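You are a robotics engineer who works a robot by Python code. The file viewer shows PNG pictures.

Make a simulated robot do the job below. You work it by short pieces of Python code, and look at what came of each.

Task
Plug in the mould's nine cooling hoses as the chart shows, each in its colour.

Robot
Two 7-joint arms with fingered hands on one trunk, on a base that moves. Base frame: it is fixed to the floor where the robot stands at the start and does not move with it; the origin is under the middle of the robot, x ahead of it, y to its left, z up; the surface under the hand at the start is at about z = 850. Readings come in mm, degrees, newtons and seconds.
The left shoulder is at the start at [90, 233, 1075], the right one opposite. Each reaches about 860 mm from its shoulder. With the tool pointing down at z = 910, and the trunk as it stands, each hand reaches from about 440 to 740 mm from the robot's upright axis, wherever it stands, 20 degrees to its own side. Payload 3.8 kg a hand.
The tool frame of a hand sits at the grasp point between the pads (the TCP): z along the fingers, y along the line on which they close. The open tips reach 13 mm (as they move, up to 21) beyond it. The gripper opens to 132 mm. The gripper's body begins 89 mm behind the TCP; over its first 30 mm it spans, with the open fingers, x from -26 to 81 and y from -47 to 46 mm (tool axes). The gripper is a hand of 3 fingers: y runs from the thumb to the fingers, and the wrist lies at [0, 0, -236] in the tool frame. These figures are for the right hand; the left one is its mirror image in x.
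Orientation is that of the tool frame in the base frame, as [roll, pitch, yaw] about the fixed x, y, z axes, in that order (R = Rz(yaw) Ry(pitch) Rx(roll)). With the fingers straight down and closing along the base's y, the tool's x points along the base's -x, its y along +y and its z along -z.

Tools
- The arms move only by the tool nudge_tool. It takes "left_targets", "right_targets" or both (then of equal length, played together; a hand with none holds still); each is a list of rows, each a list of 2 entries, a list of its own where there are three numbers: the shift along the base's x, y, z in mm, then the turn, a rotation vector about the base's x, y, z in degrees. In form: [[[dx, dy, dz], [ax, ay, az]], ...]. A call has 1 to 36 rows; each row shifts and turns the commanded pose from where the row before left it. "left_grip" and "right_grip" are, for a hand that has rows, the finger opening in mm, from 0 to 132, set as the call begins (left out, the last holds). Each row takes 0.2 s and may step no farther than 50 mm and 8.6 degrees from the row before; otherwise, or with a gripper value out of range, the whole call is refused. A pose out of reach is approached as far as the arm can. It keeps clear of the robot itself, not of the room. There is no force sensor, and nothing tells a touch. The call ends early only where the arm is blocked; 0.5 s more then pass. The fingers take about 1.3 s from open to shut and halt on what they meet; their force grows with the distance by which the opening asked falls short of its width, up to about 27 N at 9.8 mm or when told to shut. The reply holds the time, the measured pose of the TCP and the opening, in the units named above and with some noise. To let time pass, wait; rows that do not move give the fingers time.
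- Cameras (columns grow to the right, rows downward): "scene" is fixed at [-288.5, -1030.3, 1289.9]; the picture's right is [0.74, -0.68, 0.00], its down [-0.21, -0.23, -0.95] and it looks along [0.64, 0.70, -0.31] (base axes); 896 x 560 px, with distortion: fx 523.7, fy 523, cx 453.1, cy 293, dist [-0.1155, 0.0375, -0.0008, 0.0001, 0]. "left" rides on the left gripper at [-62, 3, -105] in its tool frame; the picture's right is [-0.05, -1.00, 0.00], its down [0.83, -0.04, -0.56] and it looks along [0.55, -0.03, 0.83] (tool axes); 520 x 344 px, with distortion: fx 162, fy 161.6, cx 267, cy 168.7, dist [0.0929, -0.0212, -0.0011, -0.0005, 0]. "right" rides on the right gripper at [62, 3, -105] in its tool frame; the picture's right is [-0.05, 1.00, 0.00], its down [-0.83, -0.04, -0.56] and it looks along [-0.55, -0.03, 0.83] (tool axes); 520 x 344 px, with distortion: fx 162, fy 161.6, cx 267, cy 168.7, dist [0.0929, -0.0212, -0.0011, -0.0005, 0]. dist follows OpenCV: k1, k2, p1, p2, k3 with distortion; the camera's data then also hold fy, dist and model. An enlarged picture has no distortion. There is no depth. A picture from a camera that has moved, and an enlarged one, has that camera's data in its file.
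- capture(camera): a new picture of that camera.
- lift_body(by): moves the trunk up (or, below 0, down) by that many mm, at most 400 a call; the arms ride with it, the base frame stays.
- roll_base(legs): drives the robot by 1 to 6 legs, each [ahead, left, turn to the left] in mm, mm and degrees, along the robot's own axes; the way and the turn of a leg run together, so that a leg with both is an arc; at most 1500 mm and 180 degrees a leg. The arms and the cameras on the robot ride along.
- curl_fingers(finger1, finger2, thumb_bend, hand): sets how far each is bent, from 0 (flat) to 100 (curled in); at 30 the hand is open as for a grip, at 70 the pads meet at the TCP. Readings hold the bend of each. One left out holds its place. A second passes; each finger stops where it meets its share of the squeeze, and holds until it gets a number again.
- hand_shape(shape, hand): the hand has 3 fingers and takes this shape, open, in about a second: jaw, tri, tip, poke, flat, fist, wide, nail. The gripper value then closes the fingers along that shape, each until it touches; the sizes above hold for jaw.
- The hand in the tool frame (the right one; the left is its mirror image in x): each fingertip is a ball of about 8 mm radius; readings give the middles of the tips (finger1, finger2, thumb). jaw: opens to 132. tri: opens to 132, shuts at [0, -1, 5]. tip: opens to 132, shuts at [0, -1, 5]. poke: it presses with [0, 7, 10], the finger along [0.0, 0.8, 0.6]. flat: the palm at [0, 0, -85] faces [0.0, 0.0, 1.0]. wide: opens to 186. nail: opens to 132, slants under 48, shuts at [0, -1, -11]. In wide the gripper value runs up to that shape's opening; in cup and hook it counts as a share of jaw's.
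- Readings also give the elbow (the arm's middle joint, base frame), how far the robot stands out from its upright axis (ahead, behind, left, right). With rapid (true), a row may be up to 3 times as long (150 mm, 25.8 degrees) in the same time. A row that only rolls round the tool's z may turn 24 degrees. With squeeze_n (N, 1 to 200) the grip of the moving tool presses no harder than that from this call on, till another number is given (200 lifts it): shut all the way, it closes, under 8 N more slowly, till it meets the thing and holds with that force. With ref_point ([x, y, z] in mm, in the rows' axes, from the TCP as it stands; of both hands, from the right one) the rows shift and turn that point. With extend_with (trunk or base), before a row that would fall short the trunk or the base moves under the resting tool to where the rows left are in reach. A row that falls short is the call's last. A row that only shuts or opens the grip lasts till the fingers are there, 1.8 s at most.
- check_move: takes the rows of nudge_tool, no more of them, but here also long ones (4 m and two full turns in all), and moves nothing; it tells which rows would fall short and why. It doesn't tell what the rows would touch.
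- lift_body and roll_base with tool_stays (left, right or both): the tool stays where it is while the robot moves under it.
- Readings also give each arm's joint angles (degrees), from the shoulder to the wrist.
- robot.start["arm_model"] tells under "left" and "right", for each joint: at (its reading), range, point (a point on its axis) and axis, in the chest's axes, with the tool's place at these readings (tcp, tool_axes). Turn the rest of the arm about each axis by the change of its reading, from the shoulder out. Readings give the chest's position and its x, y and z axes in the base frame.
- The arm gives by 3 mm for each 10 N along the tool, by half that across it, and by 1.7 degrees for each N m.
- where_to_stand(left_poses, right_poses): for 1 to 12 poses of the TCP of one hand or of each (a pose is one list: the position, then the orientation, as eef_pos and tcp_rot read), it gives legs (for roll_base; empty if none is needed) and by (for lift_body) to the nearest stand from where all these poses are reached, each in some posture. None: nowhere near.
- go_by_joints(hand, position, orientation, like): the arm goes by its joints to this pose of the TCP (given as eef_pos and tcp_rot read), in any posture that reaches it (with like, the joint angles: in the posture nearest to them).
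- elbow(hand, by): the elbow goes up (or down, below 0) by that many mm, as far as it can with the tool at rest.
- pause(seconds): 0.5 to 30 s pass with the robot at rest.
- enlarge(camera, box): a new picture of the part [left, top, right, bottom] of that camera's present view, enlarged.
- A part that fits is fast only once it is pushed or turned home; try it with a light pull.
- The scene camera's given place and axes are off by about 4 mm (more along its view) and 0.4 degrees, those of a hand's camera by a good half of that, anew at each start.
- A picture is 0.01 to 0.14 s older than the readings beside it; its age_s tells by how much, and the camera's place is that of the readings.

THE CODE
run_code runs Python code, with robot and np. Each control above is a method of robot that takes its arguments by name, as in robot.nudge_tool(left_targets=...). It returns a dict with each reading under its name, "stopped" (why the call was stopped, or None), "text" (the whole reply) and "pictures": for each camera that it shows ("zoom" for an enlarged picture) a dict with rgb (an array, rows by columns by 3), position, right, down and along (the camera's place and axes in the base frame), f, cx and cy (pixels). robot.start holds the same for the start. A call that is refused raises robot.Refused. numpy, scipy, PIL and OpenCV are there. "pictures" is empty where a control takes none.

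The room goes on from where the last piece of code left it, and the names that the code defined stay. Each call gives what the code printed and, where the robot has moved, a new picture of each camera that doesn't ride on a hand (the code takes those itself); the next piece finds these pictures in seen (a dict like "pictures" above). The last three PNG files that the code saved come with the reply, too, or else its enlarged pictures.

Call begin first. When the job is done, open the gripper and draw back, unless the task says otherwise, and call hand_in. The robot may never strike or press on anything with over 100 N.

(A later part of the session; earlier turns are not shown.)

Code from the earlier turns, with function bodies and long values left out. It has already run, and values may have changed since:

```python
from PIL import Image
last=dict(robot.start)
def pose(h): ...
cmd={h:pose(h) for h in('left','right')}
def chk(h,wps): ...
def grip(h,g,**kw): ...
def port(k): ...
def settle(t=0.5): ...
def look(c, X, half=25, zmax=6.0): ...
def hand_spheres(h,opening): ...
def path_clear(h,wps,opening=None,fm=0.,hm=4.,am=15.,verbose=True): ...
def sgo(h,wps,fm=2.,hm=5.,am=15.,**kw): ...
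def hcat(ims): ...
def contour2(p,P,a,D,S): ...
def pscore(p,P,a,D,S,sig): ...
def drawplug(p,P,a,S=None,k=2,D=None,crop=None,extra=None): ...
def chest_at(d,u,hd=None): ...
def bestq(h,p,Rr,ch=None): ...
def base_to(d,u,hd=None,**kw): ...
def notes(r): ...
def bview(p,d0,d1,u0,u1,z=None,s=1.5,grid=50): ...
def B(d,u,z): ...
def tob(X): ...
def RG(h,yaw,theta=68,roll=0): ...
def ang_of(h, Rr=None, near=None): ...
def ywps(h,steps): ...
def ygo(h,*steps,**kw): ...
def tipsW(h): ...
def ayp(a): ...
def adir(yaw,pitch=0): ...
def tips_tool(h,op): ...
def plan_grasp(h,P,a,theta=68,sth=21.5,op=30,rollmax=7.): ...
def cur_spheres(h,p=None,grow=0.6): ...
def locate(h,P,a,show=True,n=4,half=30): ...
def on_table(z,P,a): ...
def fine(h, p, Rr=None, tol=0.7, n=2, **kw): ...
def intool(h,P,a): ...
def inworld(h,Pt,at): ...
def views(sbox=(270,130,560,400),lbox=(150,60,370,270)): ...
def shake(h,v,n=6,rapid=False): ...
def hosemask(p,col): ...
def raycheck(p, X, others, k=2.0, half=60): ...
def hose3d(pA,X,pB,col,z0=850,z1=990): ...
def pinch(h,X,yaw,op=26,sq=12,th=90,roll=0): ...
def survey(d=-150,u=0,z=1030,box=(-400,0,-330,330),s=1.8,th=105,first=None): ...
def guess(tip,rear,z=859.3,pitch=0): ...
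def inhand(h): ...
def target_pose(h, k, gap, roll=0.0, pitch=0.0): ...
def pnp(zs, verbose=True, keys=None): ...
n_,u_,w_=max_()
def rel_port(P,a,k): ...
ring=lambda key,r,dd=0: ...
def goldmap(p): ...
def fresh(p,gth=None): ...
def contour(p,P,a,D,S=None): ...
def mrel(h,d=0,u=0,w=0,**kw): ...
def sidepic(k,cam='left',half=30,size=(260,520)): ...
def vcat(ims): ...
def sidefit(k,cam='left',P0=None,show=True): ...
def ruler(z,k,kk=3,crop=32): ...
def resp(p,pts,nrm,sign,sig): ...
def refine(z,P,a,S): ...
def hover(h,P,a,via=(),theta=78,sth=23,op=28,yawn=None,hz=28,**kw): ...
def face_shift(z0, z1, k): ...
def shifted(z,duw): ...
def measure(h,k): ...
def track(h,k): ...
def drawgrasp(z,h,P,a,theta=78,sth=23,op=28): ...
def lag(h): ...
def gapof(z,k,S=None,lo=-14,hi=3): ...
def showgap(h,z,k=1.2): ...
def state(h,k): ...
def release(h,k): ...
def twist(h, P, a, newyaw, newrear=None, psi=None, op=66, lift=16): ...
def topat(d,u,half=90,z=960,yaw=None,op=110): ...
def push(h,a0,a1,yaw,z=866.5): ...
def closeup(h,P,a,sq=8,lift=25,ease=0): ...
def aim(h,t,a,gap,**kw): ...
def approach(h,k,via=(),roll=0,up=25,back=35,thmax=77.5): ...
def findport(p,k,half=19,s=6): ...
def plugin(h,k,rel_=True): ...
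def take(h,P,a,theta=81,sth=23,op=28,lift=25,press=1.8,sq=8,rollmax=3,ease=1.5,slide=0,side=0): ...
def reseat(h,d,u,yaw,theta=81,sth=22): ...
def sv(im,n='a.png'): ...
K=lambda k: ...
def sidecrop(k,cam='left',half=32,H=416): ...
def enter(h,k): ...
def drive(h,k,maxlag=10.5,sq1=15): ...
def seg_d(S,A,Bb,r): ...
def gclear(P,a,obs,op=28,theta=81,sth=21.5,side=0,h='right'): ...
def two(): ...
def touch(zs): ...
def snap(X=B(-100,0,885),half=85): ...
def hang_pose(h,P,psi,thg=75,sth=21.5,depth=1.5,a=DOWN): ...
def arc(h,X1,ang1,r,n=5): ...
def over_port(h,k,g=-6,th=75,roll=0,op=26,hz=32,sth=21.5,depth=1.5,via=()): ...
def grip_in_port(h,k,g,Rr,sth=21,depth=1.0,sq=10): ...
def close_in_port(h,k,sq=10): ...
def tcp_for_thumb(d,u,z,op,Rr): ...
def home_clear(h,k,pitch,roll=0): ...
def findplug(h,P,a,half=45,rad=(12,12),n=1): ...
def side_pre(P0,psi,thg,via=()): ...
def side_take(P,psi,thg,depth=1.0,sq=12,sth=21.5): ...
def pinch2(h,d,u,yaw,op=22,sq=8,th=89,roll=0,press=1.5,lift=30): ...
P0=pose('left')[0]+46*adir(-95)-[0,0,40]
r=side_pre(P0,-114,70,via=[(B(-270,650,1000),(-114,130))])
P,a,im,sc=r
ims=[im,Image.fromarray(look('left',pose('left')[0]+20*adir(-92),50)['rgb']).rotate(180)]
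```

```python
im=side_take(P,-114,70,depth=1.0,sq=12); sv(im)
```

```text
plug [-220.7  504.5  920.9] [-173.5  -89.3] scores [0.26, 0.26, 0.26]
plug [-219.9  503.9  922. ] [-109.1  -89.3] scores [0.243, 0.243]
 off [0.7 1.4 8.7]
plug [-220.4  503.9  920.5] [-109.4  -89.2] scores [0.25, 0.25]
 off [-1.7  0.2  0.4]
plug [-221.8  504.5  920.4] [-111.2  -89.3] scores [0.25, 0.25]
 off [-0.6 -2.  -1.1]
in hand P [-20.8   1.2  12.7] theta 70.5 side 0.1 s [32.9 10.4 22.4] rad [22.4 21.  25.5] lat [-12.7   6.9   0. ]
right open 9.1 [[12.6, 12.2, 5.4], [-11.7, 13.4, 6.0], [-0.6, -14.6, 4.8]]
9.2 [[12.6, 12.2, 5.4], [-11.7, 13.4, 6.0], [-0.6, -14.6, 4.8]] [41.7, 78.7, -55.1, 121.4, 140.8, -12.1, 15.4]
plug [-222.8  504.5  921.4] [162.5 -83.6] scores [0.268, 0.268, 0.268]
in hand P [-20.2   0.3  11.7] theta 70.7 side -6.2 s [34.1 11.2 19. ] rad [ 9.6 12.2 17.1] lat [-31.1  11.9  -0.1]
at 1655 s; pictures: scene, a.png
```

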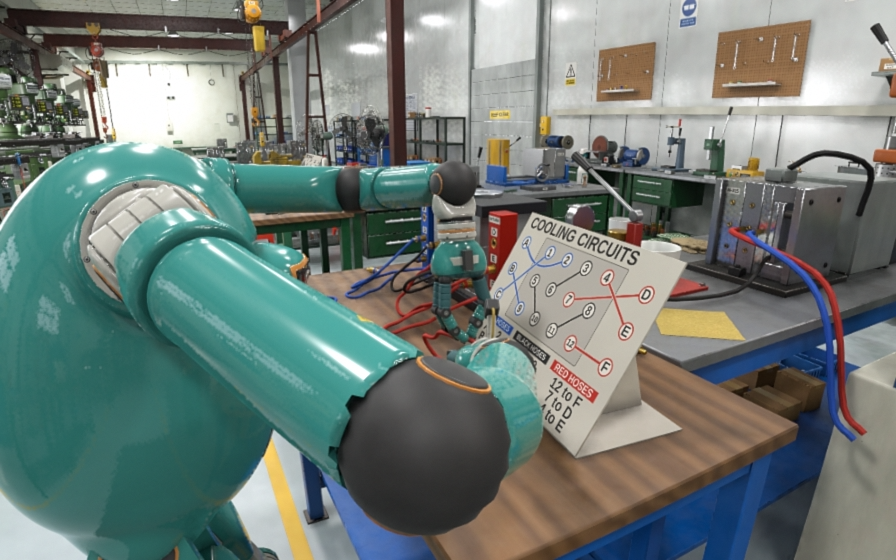

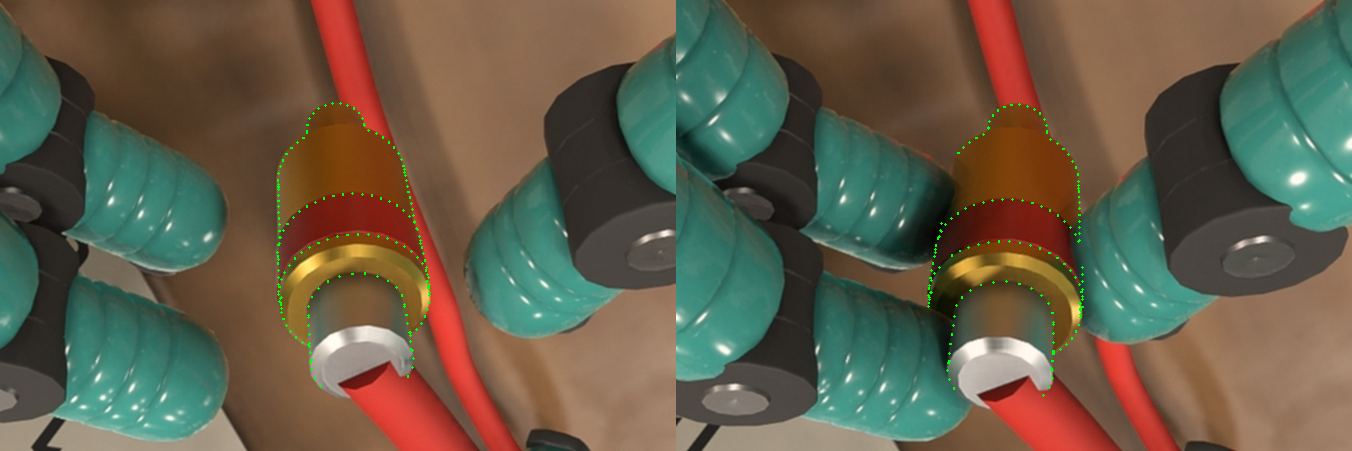

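```python
grip('left',45,squeeze_n=200); settle()
zt=-cmd['left'][1][:,2]
print(sgo('left',[(cmd['left'][0]+zt*60,None)],step=15,quiet=True))
print(ygo('left',(B(-260,380,1100),(-90,80,0)),(B(-290,100,1110),(-70,72,0)),quiet=True))
ims=[inhand('right')]; print(last['right_opening'])
print(ygo('right',(B(-225,490,1000),(-95,125)),(B(-240,460,1060),(-60,90)),(B(-260,430,1090),(-30,75)),step=18,astep=6))
settle(); ims.append(inhand('right')); print(last['right_opening'])
snap(B(-250,400,950),260); sv(hcat(ims))
```

```text
left open 44.0 [[-11.9, 30.2, 5.2], [12.1, 31.5, 6.0], [-0.2, -33.2, 4.0]]
True
True
plug [-223.8  504.   921.7] [154.9 -83. ] scores [0.276, 0.276, 0.275]
in hand P [-19.3  -1.7  11.8] theta 69.8 side -6.8 s [33.6 10.9 18.3] rad [11.2 14.2 15.2] lat [-26.9  11.3   0.2]
9.6
right [ 225.1 -425.3 1089.2] [179.9  14.9 134.8] e [-0.5  1.9 -0.8] [ 0.1  0.  -0.3] open 9.6 q [123.7, 45.8, -84.5, 112.0, 103.9, -87.8, 30.7]
True
plug [-239.9  441.7 1081.4] [-37.   -5.2] scores [0.264, 0.264, 0.264]
in hand P [-21.1  -1.6  13.4] theta 70.0 side -6.7 s [35.8 14.  20.5] rad [10.6 15.3 15.5] lat [-22.9  15.9   3.6]
9.6
at 1666 s; pictures: scene, a.png
```

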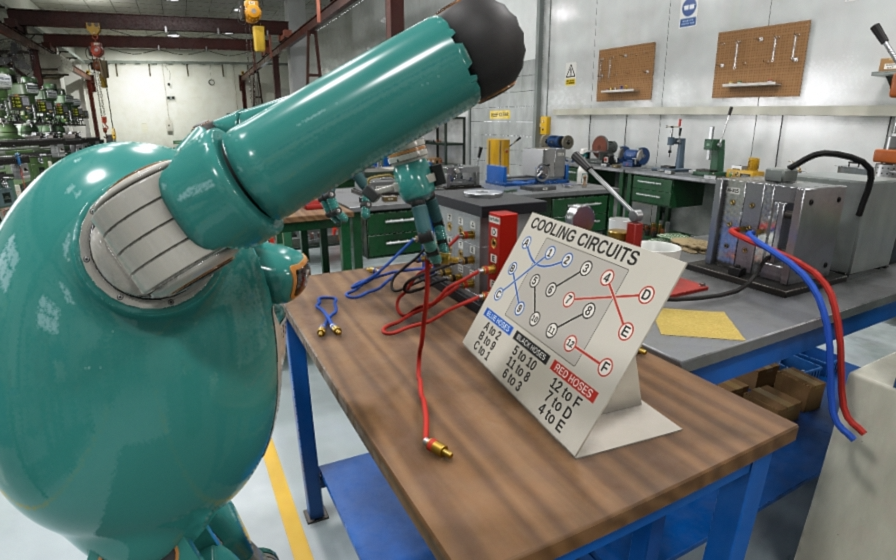

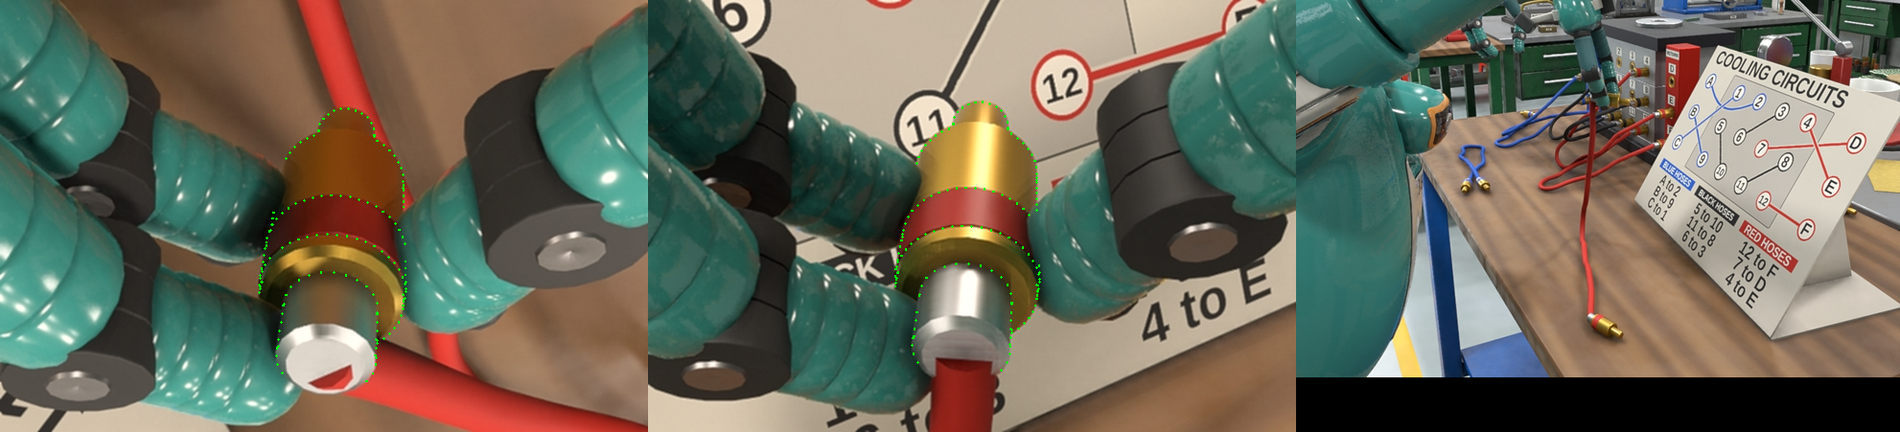

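```python
print(ygo('left',(B(-300,50,1110),(-70,72,0)),quiet=True))
base_to(-650,100)
settle(); ims=[inhand('right')]; print(last['right_opening'],tob(pose('right')[0]),tob(pose('left')[0]))
snap(B(-200,250,950),260); ims.append(Image.fromarray(look('left',B(-100,30,960),140)['rgb']).rotate(180)); sv(hcat(ims))
```

```text
True
base [-648.4  103. ] -14.4 [429.0, 280.0, 617.0, 366.0]
plug [-240.8  156.6 1081.3] [-36.9  -5.7] scores [0.262, 0.262, 0.261]
in hand P [-18.6  -2.6  13.3] theta 69.5 side -6.7 s [33.5 11.8 18.3] rad [11.5 16.7 14.3] lat [-18.4  16.9   6.2]
9.6 [-258.   143.6 1089.3] [-301.3 -236.5 1108. ]
at 1671 s; pictures: scene, a.png
```

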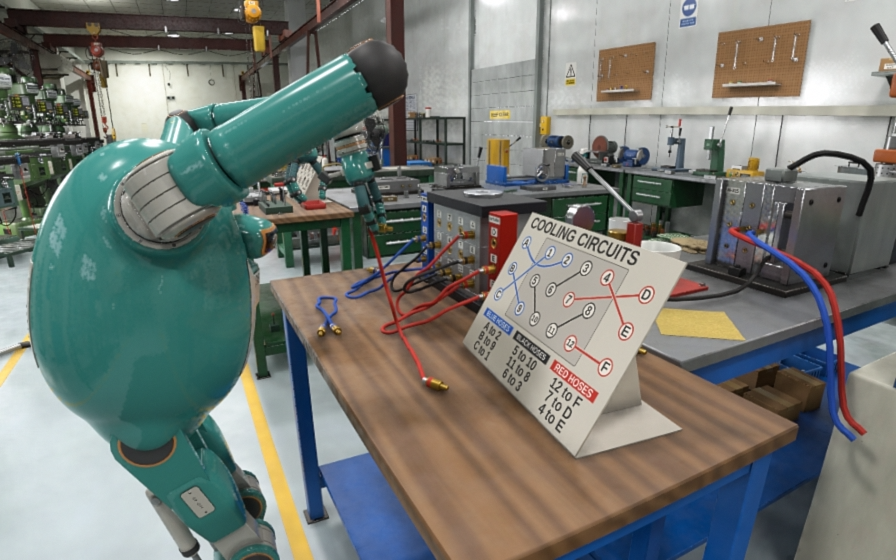

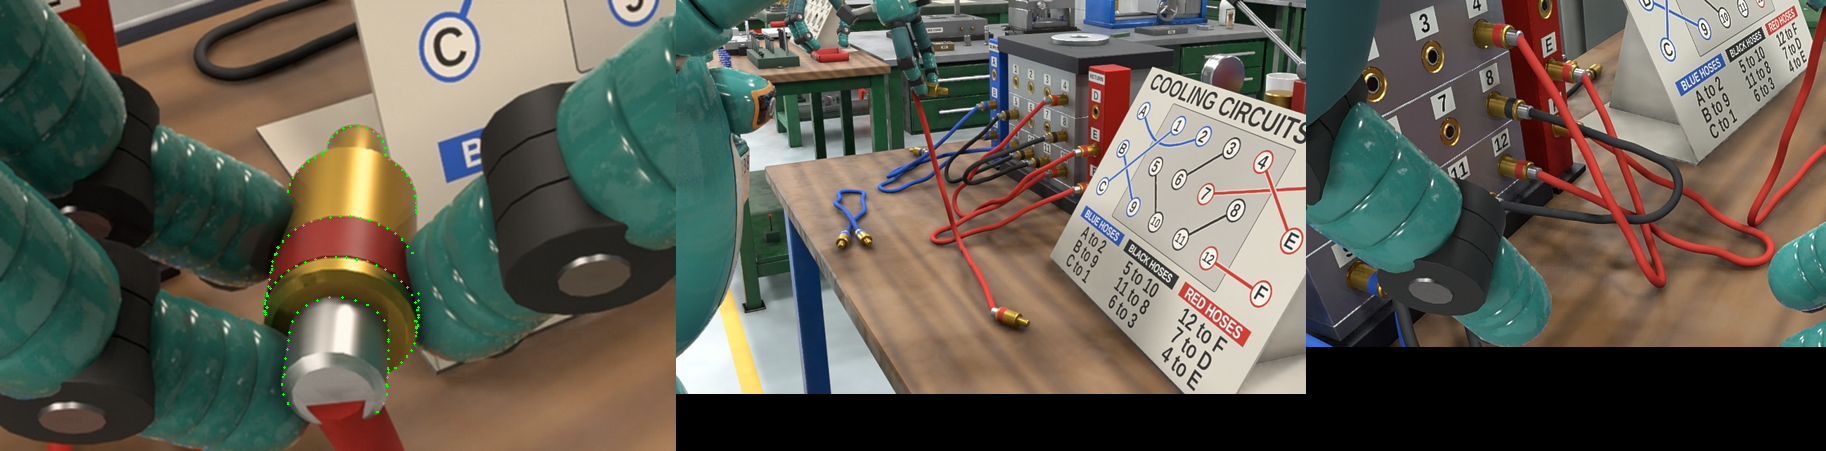

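```python
def nb_clear(h,k,roll,nbs,op=12,pitch=0):
    out={}
    for gap in (-14,10):
        p,Rr=target_pose(h,k,gap,roll,pitch); H=hand_spheres(h,op); S=np.c_[p+H[:,:3]@Rr.T,H[:,3]]
        for j in nbs:
            d1=seg_d(S,port(j),port(j)-28*n_,9).min(); d2=seg_d(S,port(j)-38*n_,port(j)-100*n_-45*w_,4.5).min()
            out[j]=np.minimum(out.get(j,99),[d1,d2]).round(1)
    return out
for roll in (-12,-8,-4,0,4,8,12):
    p,Rr=target_pose('right','7',-14,roll,0); print(roll,round(Rr[:,2]@u_,2),nb_clear('right','7',roll,['4','8','11']),nb_clear('right','7',roll,['4','8'],27))
```

```text
-12 0.15 {'4': array([5.7, 8.8]), '8': array([22.9, 28.4]), '11': array([39. , 43.5])} {'4': array([1.9, 5.3]), '8': array([18.8, 24.2])}
-8 0.09 {'4': array([3.4, 5.1]), '8': array([20.7, 26.3]), '11': array([39.9, 44.4])} {'4': array([-0.1,  1.5]), '8': array([16.2, 21.7])}
-4 0.02 {'4': array([2. , 1.8]), '8': array([18.6, 24.2]), '11': array([40.8, 45.3])} {'4': array([-1.1, -1.9]), '8': array([13.7, 19.3])}
0 -0.04 {'4': array([ 1., -1.]), '8': array([16.6, 22.2]), '11': array([41.7, 46.2])} {'4': array([-1.3, -4.5]), '8': array([11.3, 17. ])}
4 -0.11 {'4': array([-1.9, -2.9]), '8': array([14.6, 20.4]), '11': array([42.6, 47.1])} {'4': array([-4. , -5.9]), '8': array([ 9.1, 14.8])}
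8 -0.17 {'4': array([-3.6, -3.7]), '8': array([12.9, 18.7]), '11': array([43.5, 48. ])} {'4': array([-5.2, -5.6]), '8': array([ 7.1, 12.9])}
12 -0.23 {'4': array([-3.6, -6.8]), '8': array([10. , 16.5]), '11': array([43. , 47.7])} {'4': array([-4.4, -9.2]), '8': array([ 5.3, 11.2])}
at 1671 s; pictures: none, as the robot has not moved
```

```python
print(nb_clear('right','7',-15,['4','8']),nb_clear('right','7',-15,['4','8'],27),home_clear('right','7',0,-15))
im=approach('right','7',via=[(B(-200,40,1060),(0,72,-8))],roll=-15,thmax=75,up=20); sv(im)
```

```text
{'4': array([ 7.8, 11.7]), '8': array([24.6, 30.1])} {'4': array([4.1, 8.3]), '8': array([20.8, 26.1])} {'finger': {'body': (1.9, 12)}, 'hand': {'top': (5.9, 14)}}
CHK right hand would fall short: row 4 (row 4: the arm is stretched; short by 8.0 mm and 0.0 degrees; the last pose is in reach with the trunk moved by -50.0 mm; with extend_with the robot looks for a place from which the rows are in reach)
at 1671 s; pictures: scene
```

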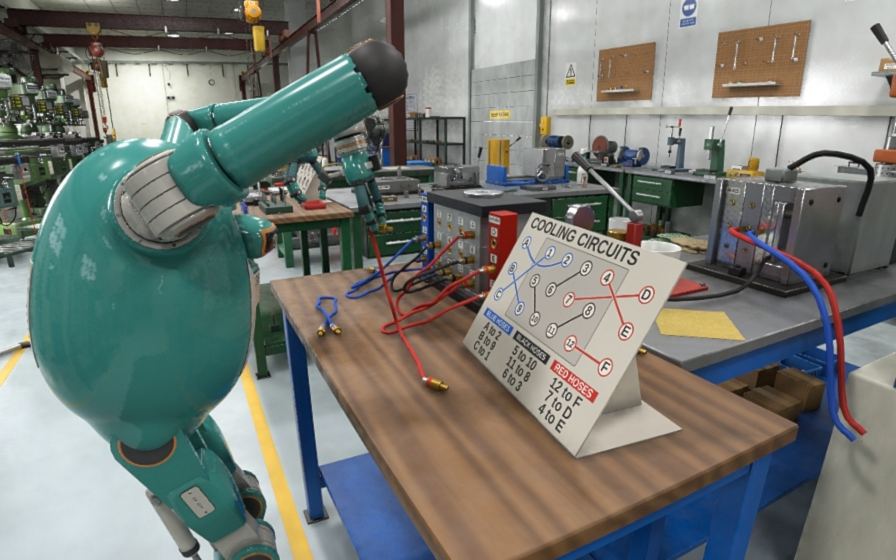

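```python
base_to(-645,-20)
settle(); im0=inhand('right')
print(home_clear('right','7',0,-15))
im=approach('right','7',via=[(B(-200,30,1060),(0,72,-8))],roll=-15,thmax=75,up=20); ims=[im] if im else []; snap(B(-150,200,950),260); sv(hcat(ims))
```

```text
base [-641.2  -20.7] -14.9 [429.0, 280.0, 618.0, 366.0]
plug [-236.6   33.9 1083.3] [-37.5  -5.1] scores [0.268, 0.268, 0.268]
in hand P [-20.4  -0.9  12.1] theta 70.1 side -6.8 s [34.7 12.9 19.4] rad [10.3 14.4 16.1] lat [-28.5  13.3   0.4]
{'finger': {'body': (2.9, 12)}, 'hand': {'top': (5.6, 14)}}
q [109.7, 31.5, -93.9, 77.3, 83.6, -79.2, -29.5] 9.7 pitch 0.0
tip [-28.2   1.1  -2.8] ang [-0.8 -0.4] port off [0.4 0.4] score 0.239 theta 69.7 s [34.7 13.  19.3]
tip [-19.8  -0.1   0.5] ang [0.5 0.7] port off [ 0.5 -0.3] score 0.253 theta 70.1 s [34.8 13.1 19.3]
at 1678 s; pictures: scene, a.png
```

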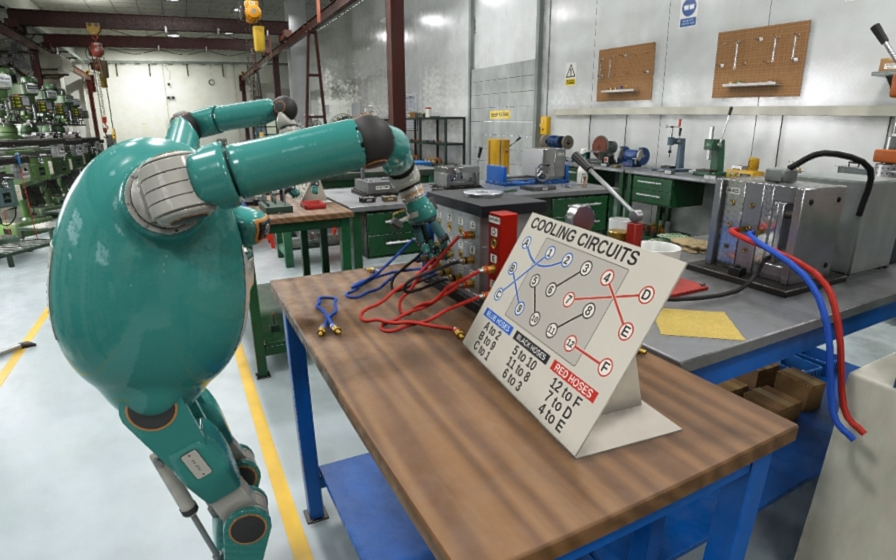

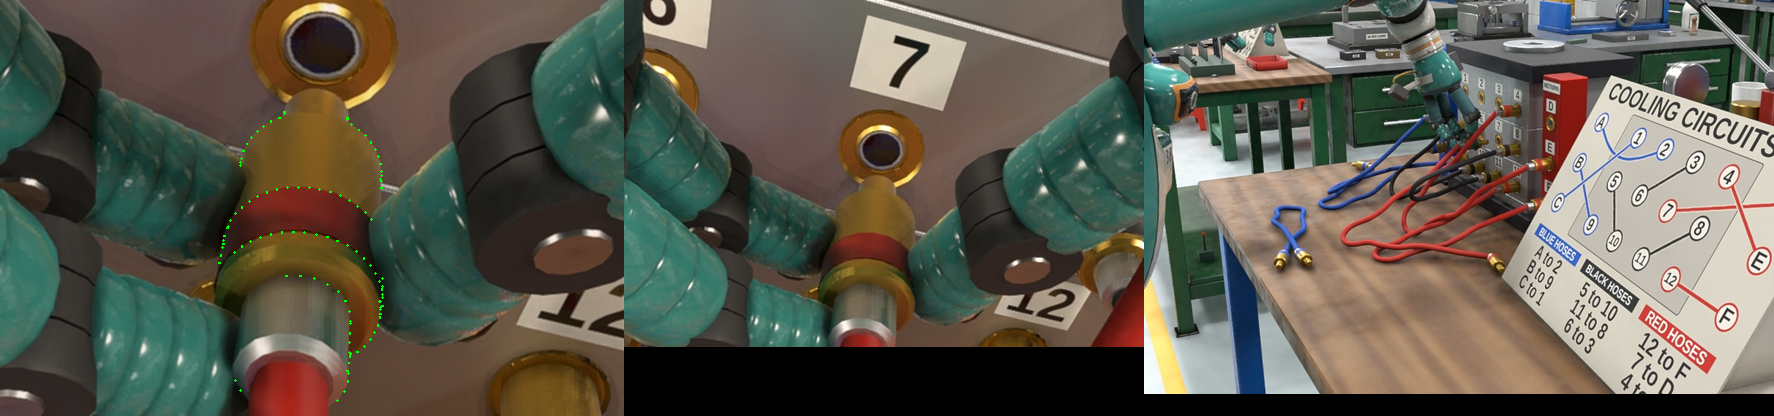

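```python
im=plugin('right','7'); sv(im)
```

```text
track tip [-3.9  0.5  0.4] ang [0.5 0.5] match 0.98
track tip [ 7.3 -0.1  1.5] ang [0.5 0.2] match 0.79
  gap -7.5 tilt [ 0.6 -4.4] 0.231 lag [-1.3  0.6 -1.4] open 9.8
track tip [ 9.4 -0.4  1.2] ang [ 0.5 -0. ] match 0.78
  gap -6.0 tilt [-0.1 -3.9] 0.238 lag [ 1.6  0.9 -3.1] open 9.9
right open 10.4 [[12.6, 12.2, 5.4], [-12.1, 14.3, 5.5], [-0.6, -14.6, 4.8]]
track tip [10.3 -0.6  0.8] ang [ 0.5 -0.1] match 0.79
  gap -5.0 tilt [-0.5 -3.2] 0.225 lag [ 2.1  1.2 -0.7] open 10.1
track tip [11.1 -0.9  0.7] ang [ 0.5 -0.2] match 0.8
  gap -4.5 tilt [-1.2 -3.3] 0.227 lag [ 5.3  2.  -0.1] open 10.1
right open 10.6 [[12.6, 12.2, 5.4], [-12.2, 13.7, 4.8], [-0.4, -12.4, 3.0]]
track tip [14.4 -0.4 -0. ] ang [ 0.6 -0.2] match 0.77
  gap -1.2 tilt [-1.2 -2.6] 0.224 lag [ 2.6  3.2 -0.9] open 10.6
track tip [15.  -0.5 -0.1] ang [ 0.6 -0.2] match 0.72
  gap -0.8 tilt [-1.  -2.7] 0.22 lag [ 4.2  1.5 -0.5] open 10.6
track tip [14.8 -0.4 -0. ] ang [ 0.6 -0.4] match 0.72
  gap -1.2 tilt [-0.8 -2.7] 0.219 lag [ 6.   1.7 -0.4] open 10.6
track tip [15.2  0.4  0.5] ang [0.5 0.2] match 0.77
  gap 0.2 tilt [-0.1 -2.8] 0.225 lag [-1.6  2.1 -1.2] open 9.9
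pull: moved [-2.  -0.8  0.5]
right open 28.5 [[11.8, 21.9, 6.0], [-11.7, 22.6, 4.8], [0.1, -23.2, 3.5]]
SEATED gap 0.1 [ 0.6 -1.7] 0.218 match 0.91
at 1696 s; pictures: scene, a.png
```

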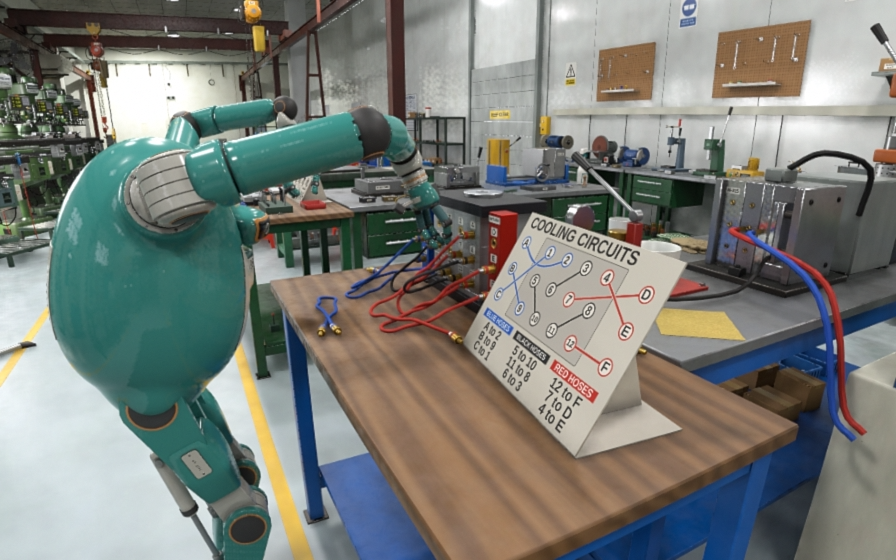

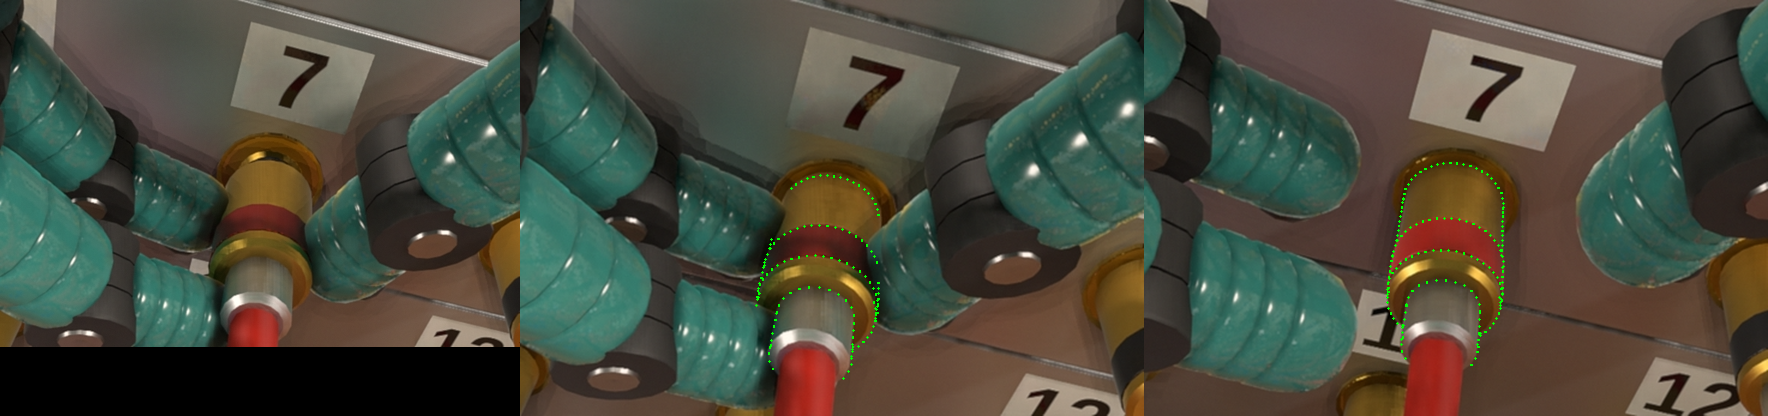

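```python
print(ygo('right',(cmd['right'][0]-30*n_+40*w_-15*u_,None),(B(-260,40,1100),(0,85)),quiet=True))
ims=[sidecrop(k) for k in ('7','4','8')]
print(ygo('right',(B(-290,100,1100),(-20,90)),quiet=True))
base_to(-650,134)
p=topat(-220,220,130,z=1030,yaw=-10); pA=p
sv(hcat(ims),'b.png')
```

```text
True
True
base [-655.3  133. ] -15.2 [415.0, 280.0, 618.0, 475.0]
right open 109.2 [[12.3, 64.0, 5.1], [-12.0, 61.8, 5.3], [0.6, -64.0, 4.3]]
at 1705 s; pictures: scene, a.png, b.png
```

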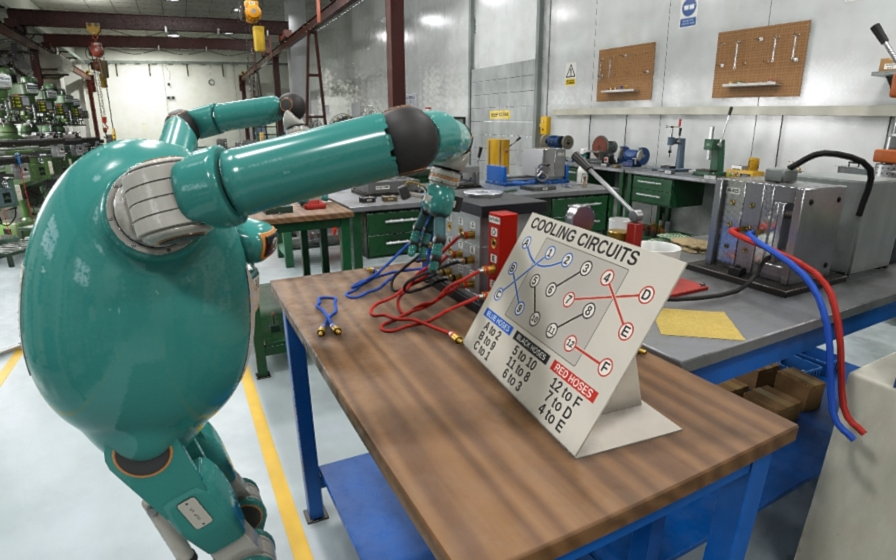

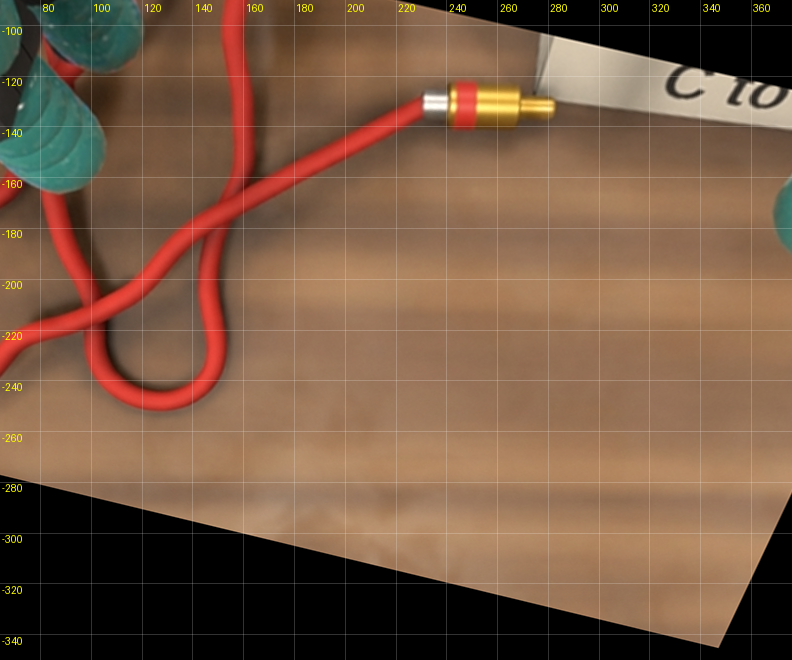

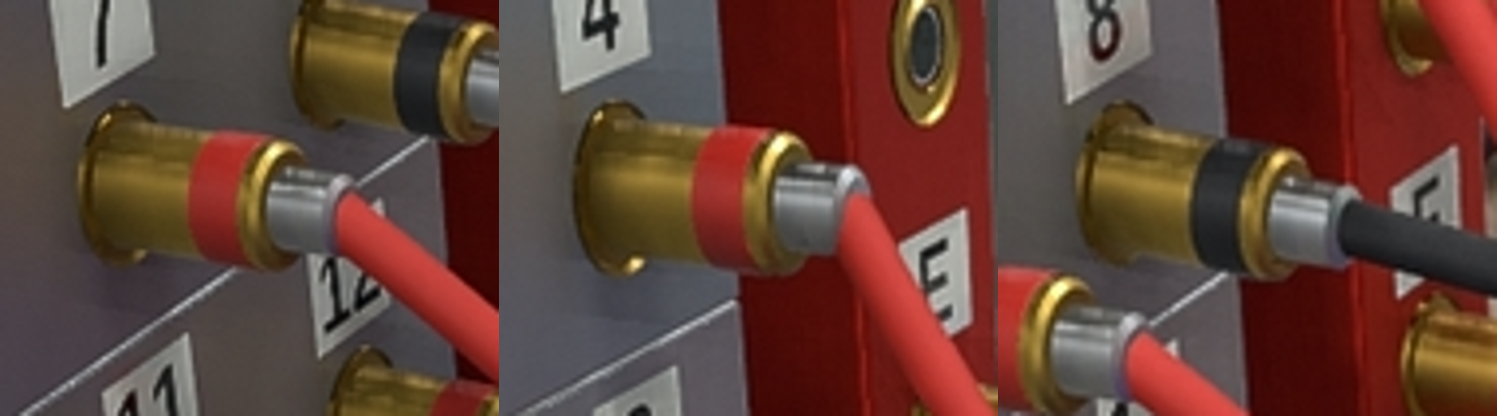

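```python
print(ygo('right',(B(-270,300,1080),(-30,100)),(B(-280,440,1040),(-100,130)),grip=34,quiet=True))
print(ygo('left',(B(-250,100,1100),(-62,85)),(B(-165,185,1000),(-62,89)),grip=22,quiet=True))
pB=look('left',B(-153,189,862),90)
hose3d(pA,B(-153.5,189,859),pB,'red',850,890)
bview(pB,-220,-80,110,290,z=862,s=3.5,grid=20).save('a.png')
```

```text
True
True
cand [-154.   189.2  861.5] width 23.0
at 1712 s; pictures: scene, a.png
```

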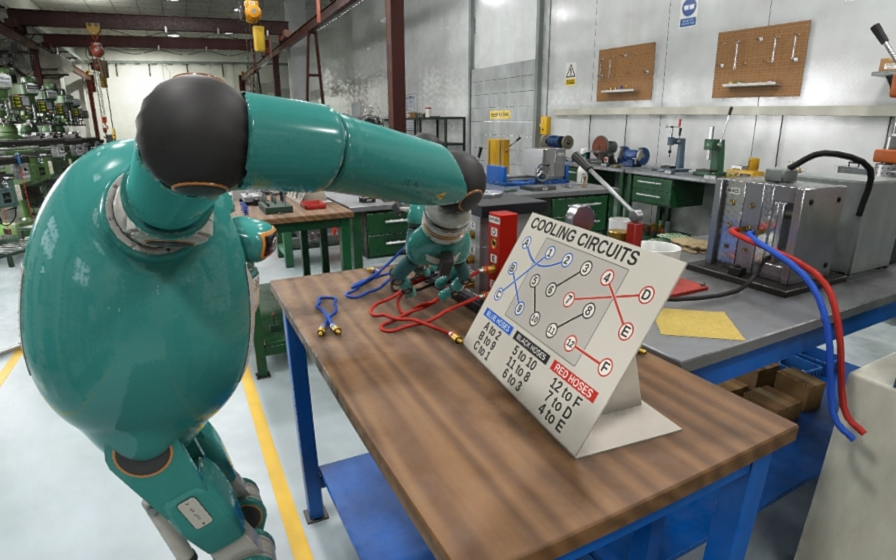

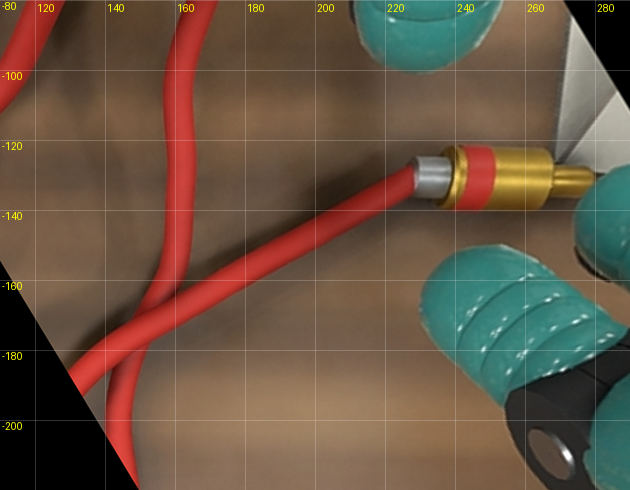

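```python
im=pinch2('left',-154.5,188,-62,op=20,sq=10,press=0.3,lift=14); sv(im)
```

```text
standing [ 1.5  1.4 -1.3]
at [ 0.4 -0.7 -0.8] err [ 0.4 -0.7 -0.5] [859.1 859.6 860.4]
left open 0.2 [[-12.4, 8.9, 6.9], [12.3, 9.6, 5.6], [-0.2, -13.1, 6.2]]
[[-12.1, 8.2, 5.7], [11.7, 8.6, 5.7], [0.5, -12.1, 5.1]] [858.8 859.1 859.6] [ 0.  -0.6 -0.3]
[[-12.1, 8.2, 5.7], [11.7, 8.6, 5.7], [0.5, -12.1, 5.1]]
at 1720 s; pictures: scene, a.png
```

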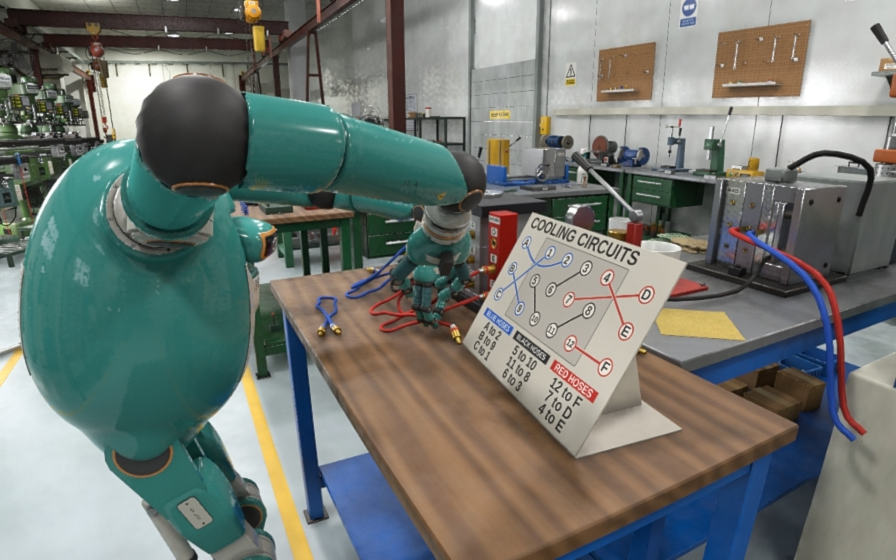

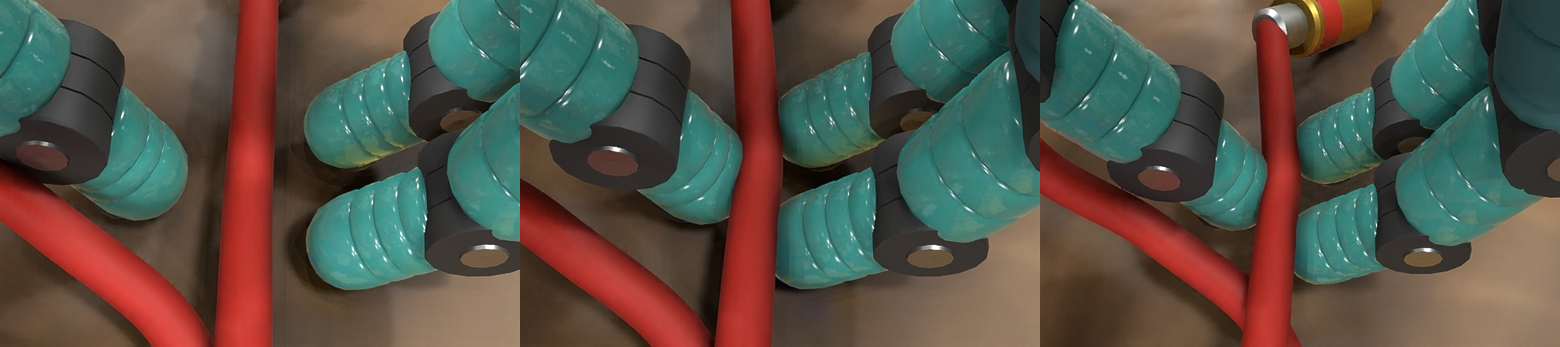

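```python
print(ygo('left',(B(-185,185,915),(-70,87)),(B(-225,205,965),(-95,80)),step=8,astep=3))
settle(1.0)
P0=pose('left')[0]+50*adir(-95)-[0,0,34]
r=side_pre(P0,-114,70,via=[(B(-270,400,1000),(-114,130))])
if r:
    P,a,im,sc=r; ims=[im,Image.fromarray(look('left',pose('left')[0]+20*adir(-92),50)['rgb']).rotate(180)]; sv(hcat(ims)); print(tob(P),tob(P0),last['right_joint angles'])
```

```text
left [ 317.7 -218.2  964.9] [-179.7   -9.8 -109.6] e [ 0.3  0.6 -0.1] [ 0.1 -0.3  0.4] open 0.2 q [92.4, 27.4, -66.2, 90.1, 88.2, -86.2, -103.9]
True
right [ 255.5 -322.   976.7] [179.5 -70.   51.5] e [ 0.6 -0.1 -2.2] [-0.1 -0.1 -0.1] open 35.1 q [26.8, 90.9, -40.5, 124.2, 165.0, -20.8, -6.0]
plug [-220.   248.3  927.8] [-0.  0. -1.] [0.275, 0.275, 0.275, 0.275]
[-221.3  251.2  930.6] [-229.1  254.   930.8] [26.9, 91.0, -40.6, 124.2, 165.0, -20.7, -5.9]
at 1734 s; pictures: scene, a.png
```

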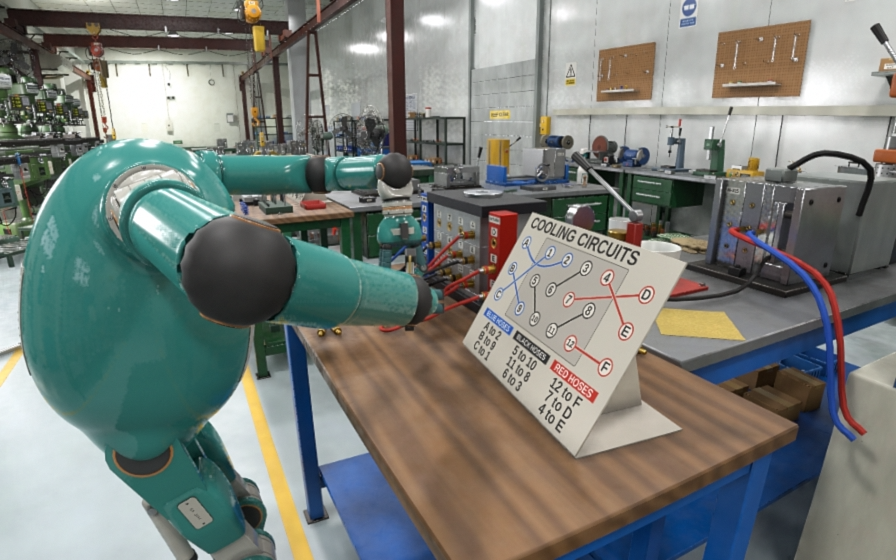

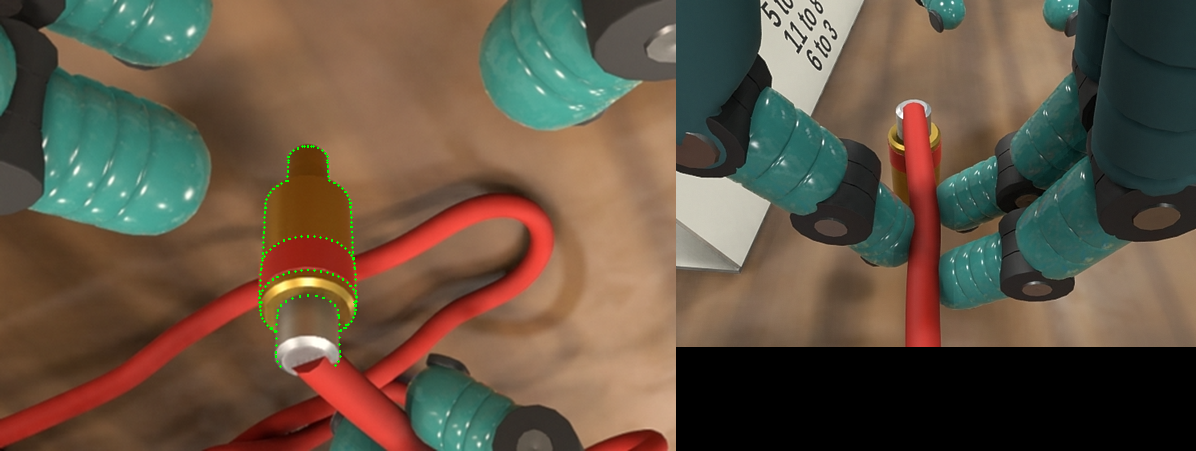

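```python
im=side_take(P,-114,70,depth=1.0,sq=12); sv(im)
```

```text
plug [-220.1  250.3  928. ] [-126.4  -89.5] scores [0.284, 0.284, 0.284]
plug [-219.4  252.4  929.1] [-100.6  -89.4] scores [0.278, 0.278]
 off [0.9 1.5 7.3]
plug [-219.9  251.7  928.6] [-91.4 -89.5] scores [0.281, 0.281]
 off [-0.1 -0.8  1.1]
plug [-219.5  250.2  928.2] [-102.4  -89.4] scores [0.281, 0.281]
 off [ 0.9 -0.9  2.4]
in hand P [-22.1   0.2  11.4] theta 70.5 side -0.0 s [34.9 12.5 23.5] rad [23.4 22.8 25. ] lat [-12.9   6.2  -0.1]
right open 9.3 [[11.6, 10.6, 5.2], [-12.2, 14.2, 6.4], [-0.1, -16.0, 5.2]]
9.3 [[11.6, 10.6, 5.2], [-12.2, 14.2, 6.4], [0.1, -14.8, 4.7]] [42.8, 77.5, -54.4, 120.3, 135.6, -13.3, 21.4]
plug [-221.6  251.2  927.1] [162.6 -84.6] scores [0.281, 0.281, 0.28]
in hand P [-23.7  -1.    9.7] theta 70.6 side -5.6 s [35.7 13.4 22.6] rad [11.1 14.  16.4] lat [-42.4  -3.1 -11.4]
at 1743 s; pictures: scene, a.png
```

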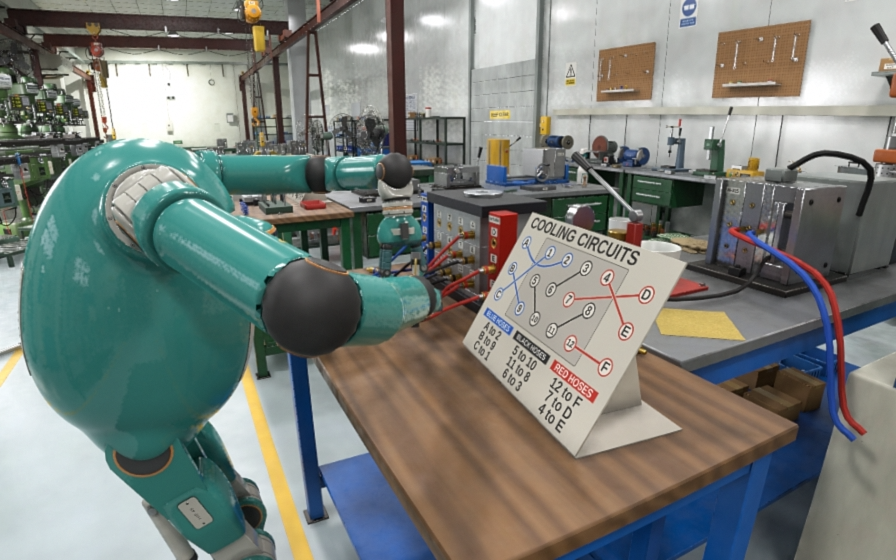

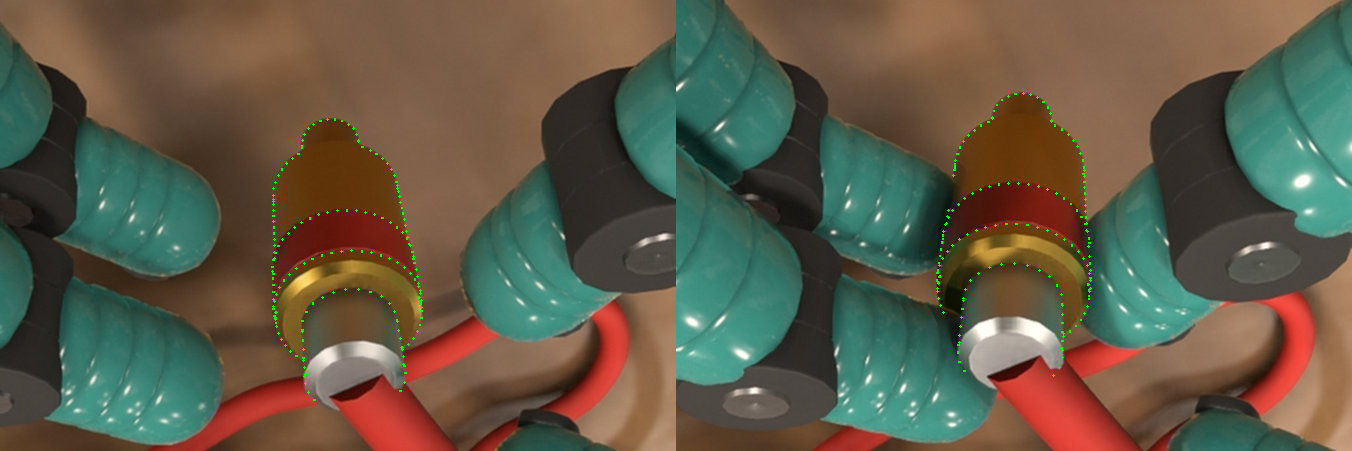

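```python
grip('left',45,squeeze_n=200); settle()
zt=-cmd['left'][1][:,2]
print(sgo('left',[(cmd['left'][0]+zt*60,None)],step=15,quiet=True))
print(ygo('left',(B(-225,140,1090),(-90,80,0)),(B(-200,-150,1110),(-70,70,0)),quiet=True))
ims=[inhand('right')]; print(last['right_opening'])
print(ygo('right',(B(-220,240,1000),(-95,125)),(B(-200,215,1040),(-60,90)),(B(-170,190,1050),(-30,75)),step=18,astep=6))
settle(); ims.append(inhand('right')); print(last['right_opening'],home_clear('right','D',0),nb_clear('right','D',0,['4','E']))
snap(B(-150,150,950),260); sv(hcat(ims),'b.png')
if last['right_opening']>7:
    im=approach('right','D',via=[],thmax=75,up=5); sv(im)
```

```text
left open 44.9 [[-12.0, 31.2, 4.8], [12.1, 29.1, 5.4], [0.2, -32.3, 4.0]]
True
True
plug [-221.6  251.3  927.2] [139.2 -83.4] scores [0.288, 0.288, 0.288]
in hand P [-23.3  -1.2   9.8] theta 68.1 side -6.4 s [35.2 13.2 22.6] rad [11.8 14.  15.5] lat [-47.8  -4.1 -10.1]
9.3
right [ 374.5 -219.  1050.2] [-179.9   15.2  135.1] e [ 0.1 -0.5  0.2] [-0.2 -0.1 -0. ] open 9.4 q [114.9, 42.6, -86.6, 96.1, 95.4, -86.4, 16.4]
True
plug [-149.6  205.3 1042.7] [-35.9  -9.2] scores [0.249, 0.249, 0.249]
in hand P [-22.2  -2.5  13.8] theta 65.8 side -5.6 s [35.4 13.7 23.4] rad [11.4 15.6 13.7] lat [-31.9   9.7   1.7]
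9.4 {'finger': {'red': (5.4, 12)}, 'hand': {}} {'4': array([48.2, 51. ]), 'E': array([39.3, 43.2])}
q [109.3, 43.6, -86.1, 86.9, 84.0, -71.4, -26.4] 9.3 pitch 0.0
tip [-29.2   3.7   1.8] ang [-2.6 -1.4] port off [ 0.7 -0.3] score 0.311 theta 64.3 s [35.5 13.9 22.1]
tip [-20.8   0.2  -0.2] ang [-0.8 -1. ] port off [-0.4 -0.5] score 0.313 theta 63.4 s [35.  13.7 21.4]
at 1758 s; pictures: scene, b.png, a.png
```

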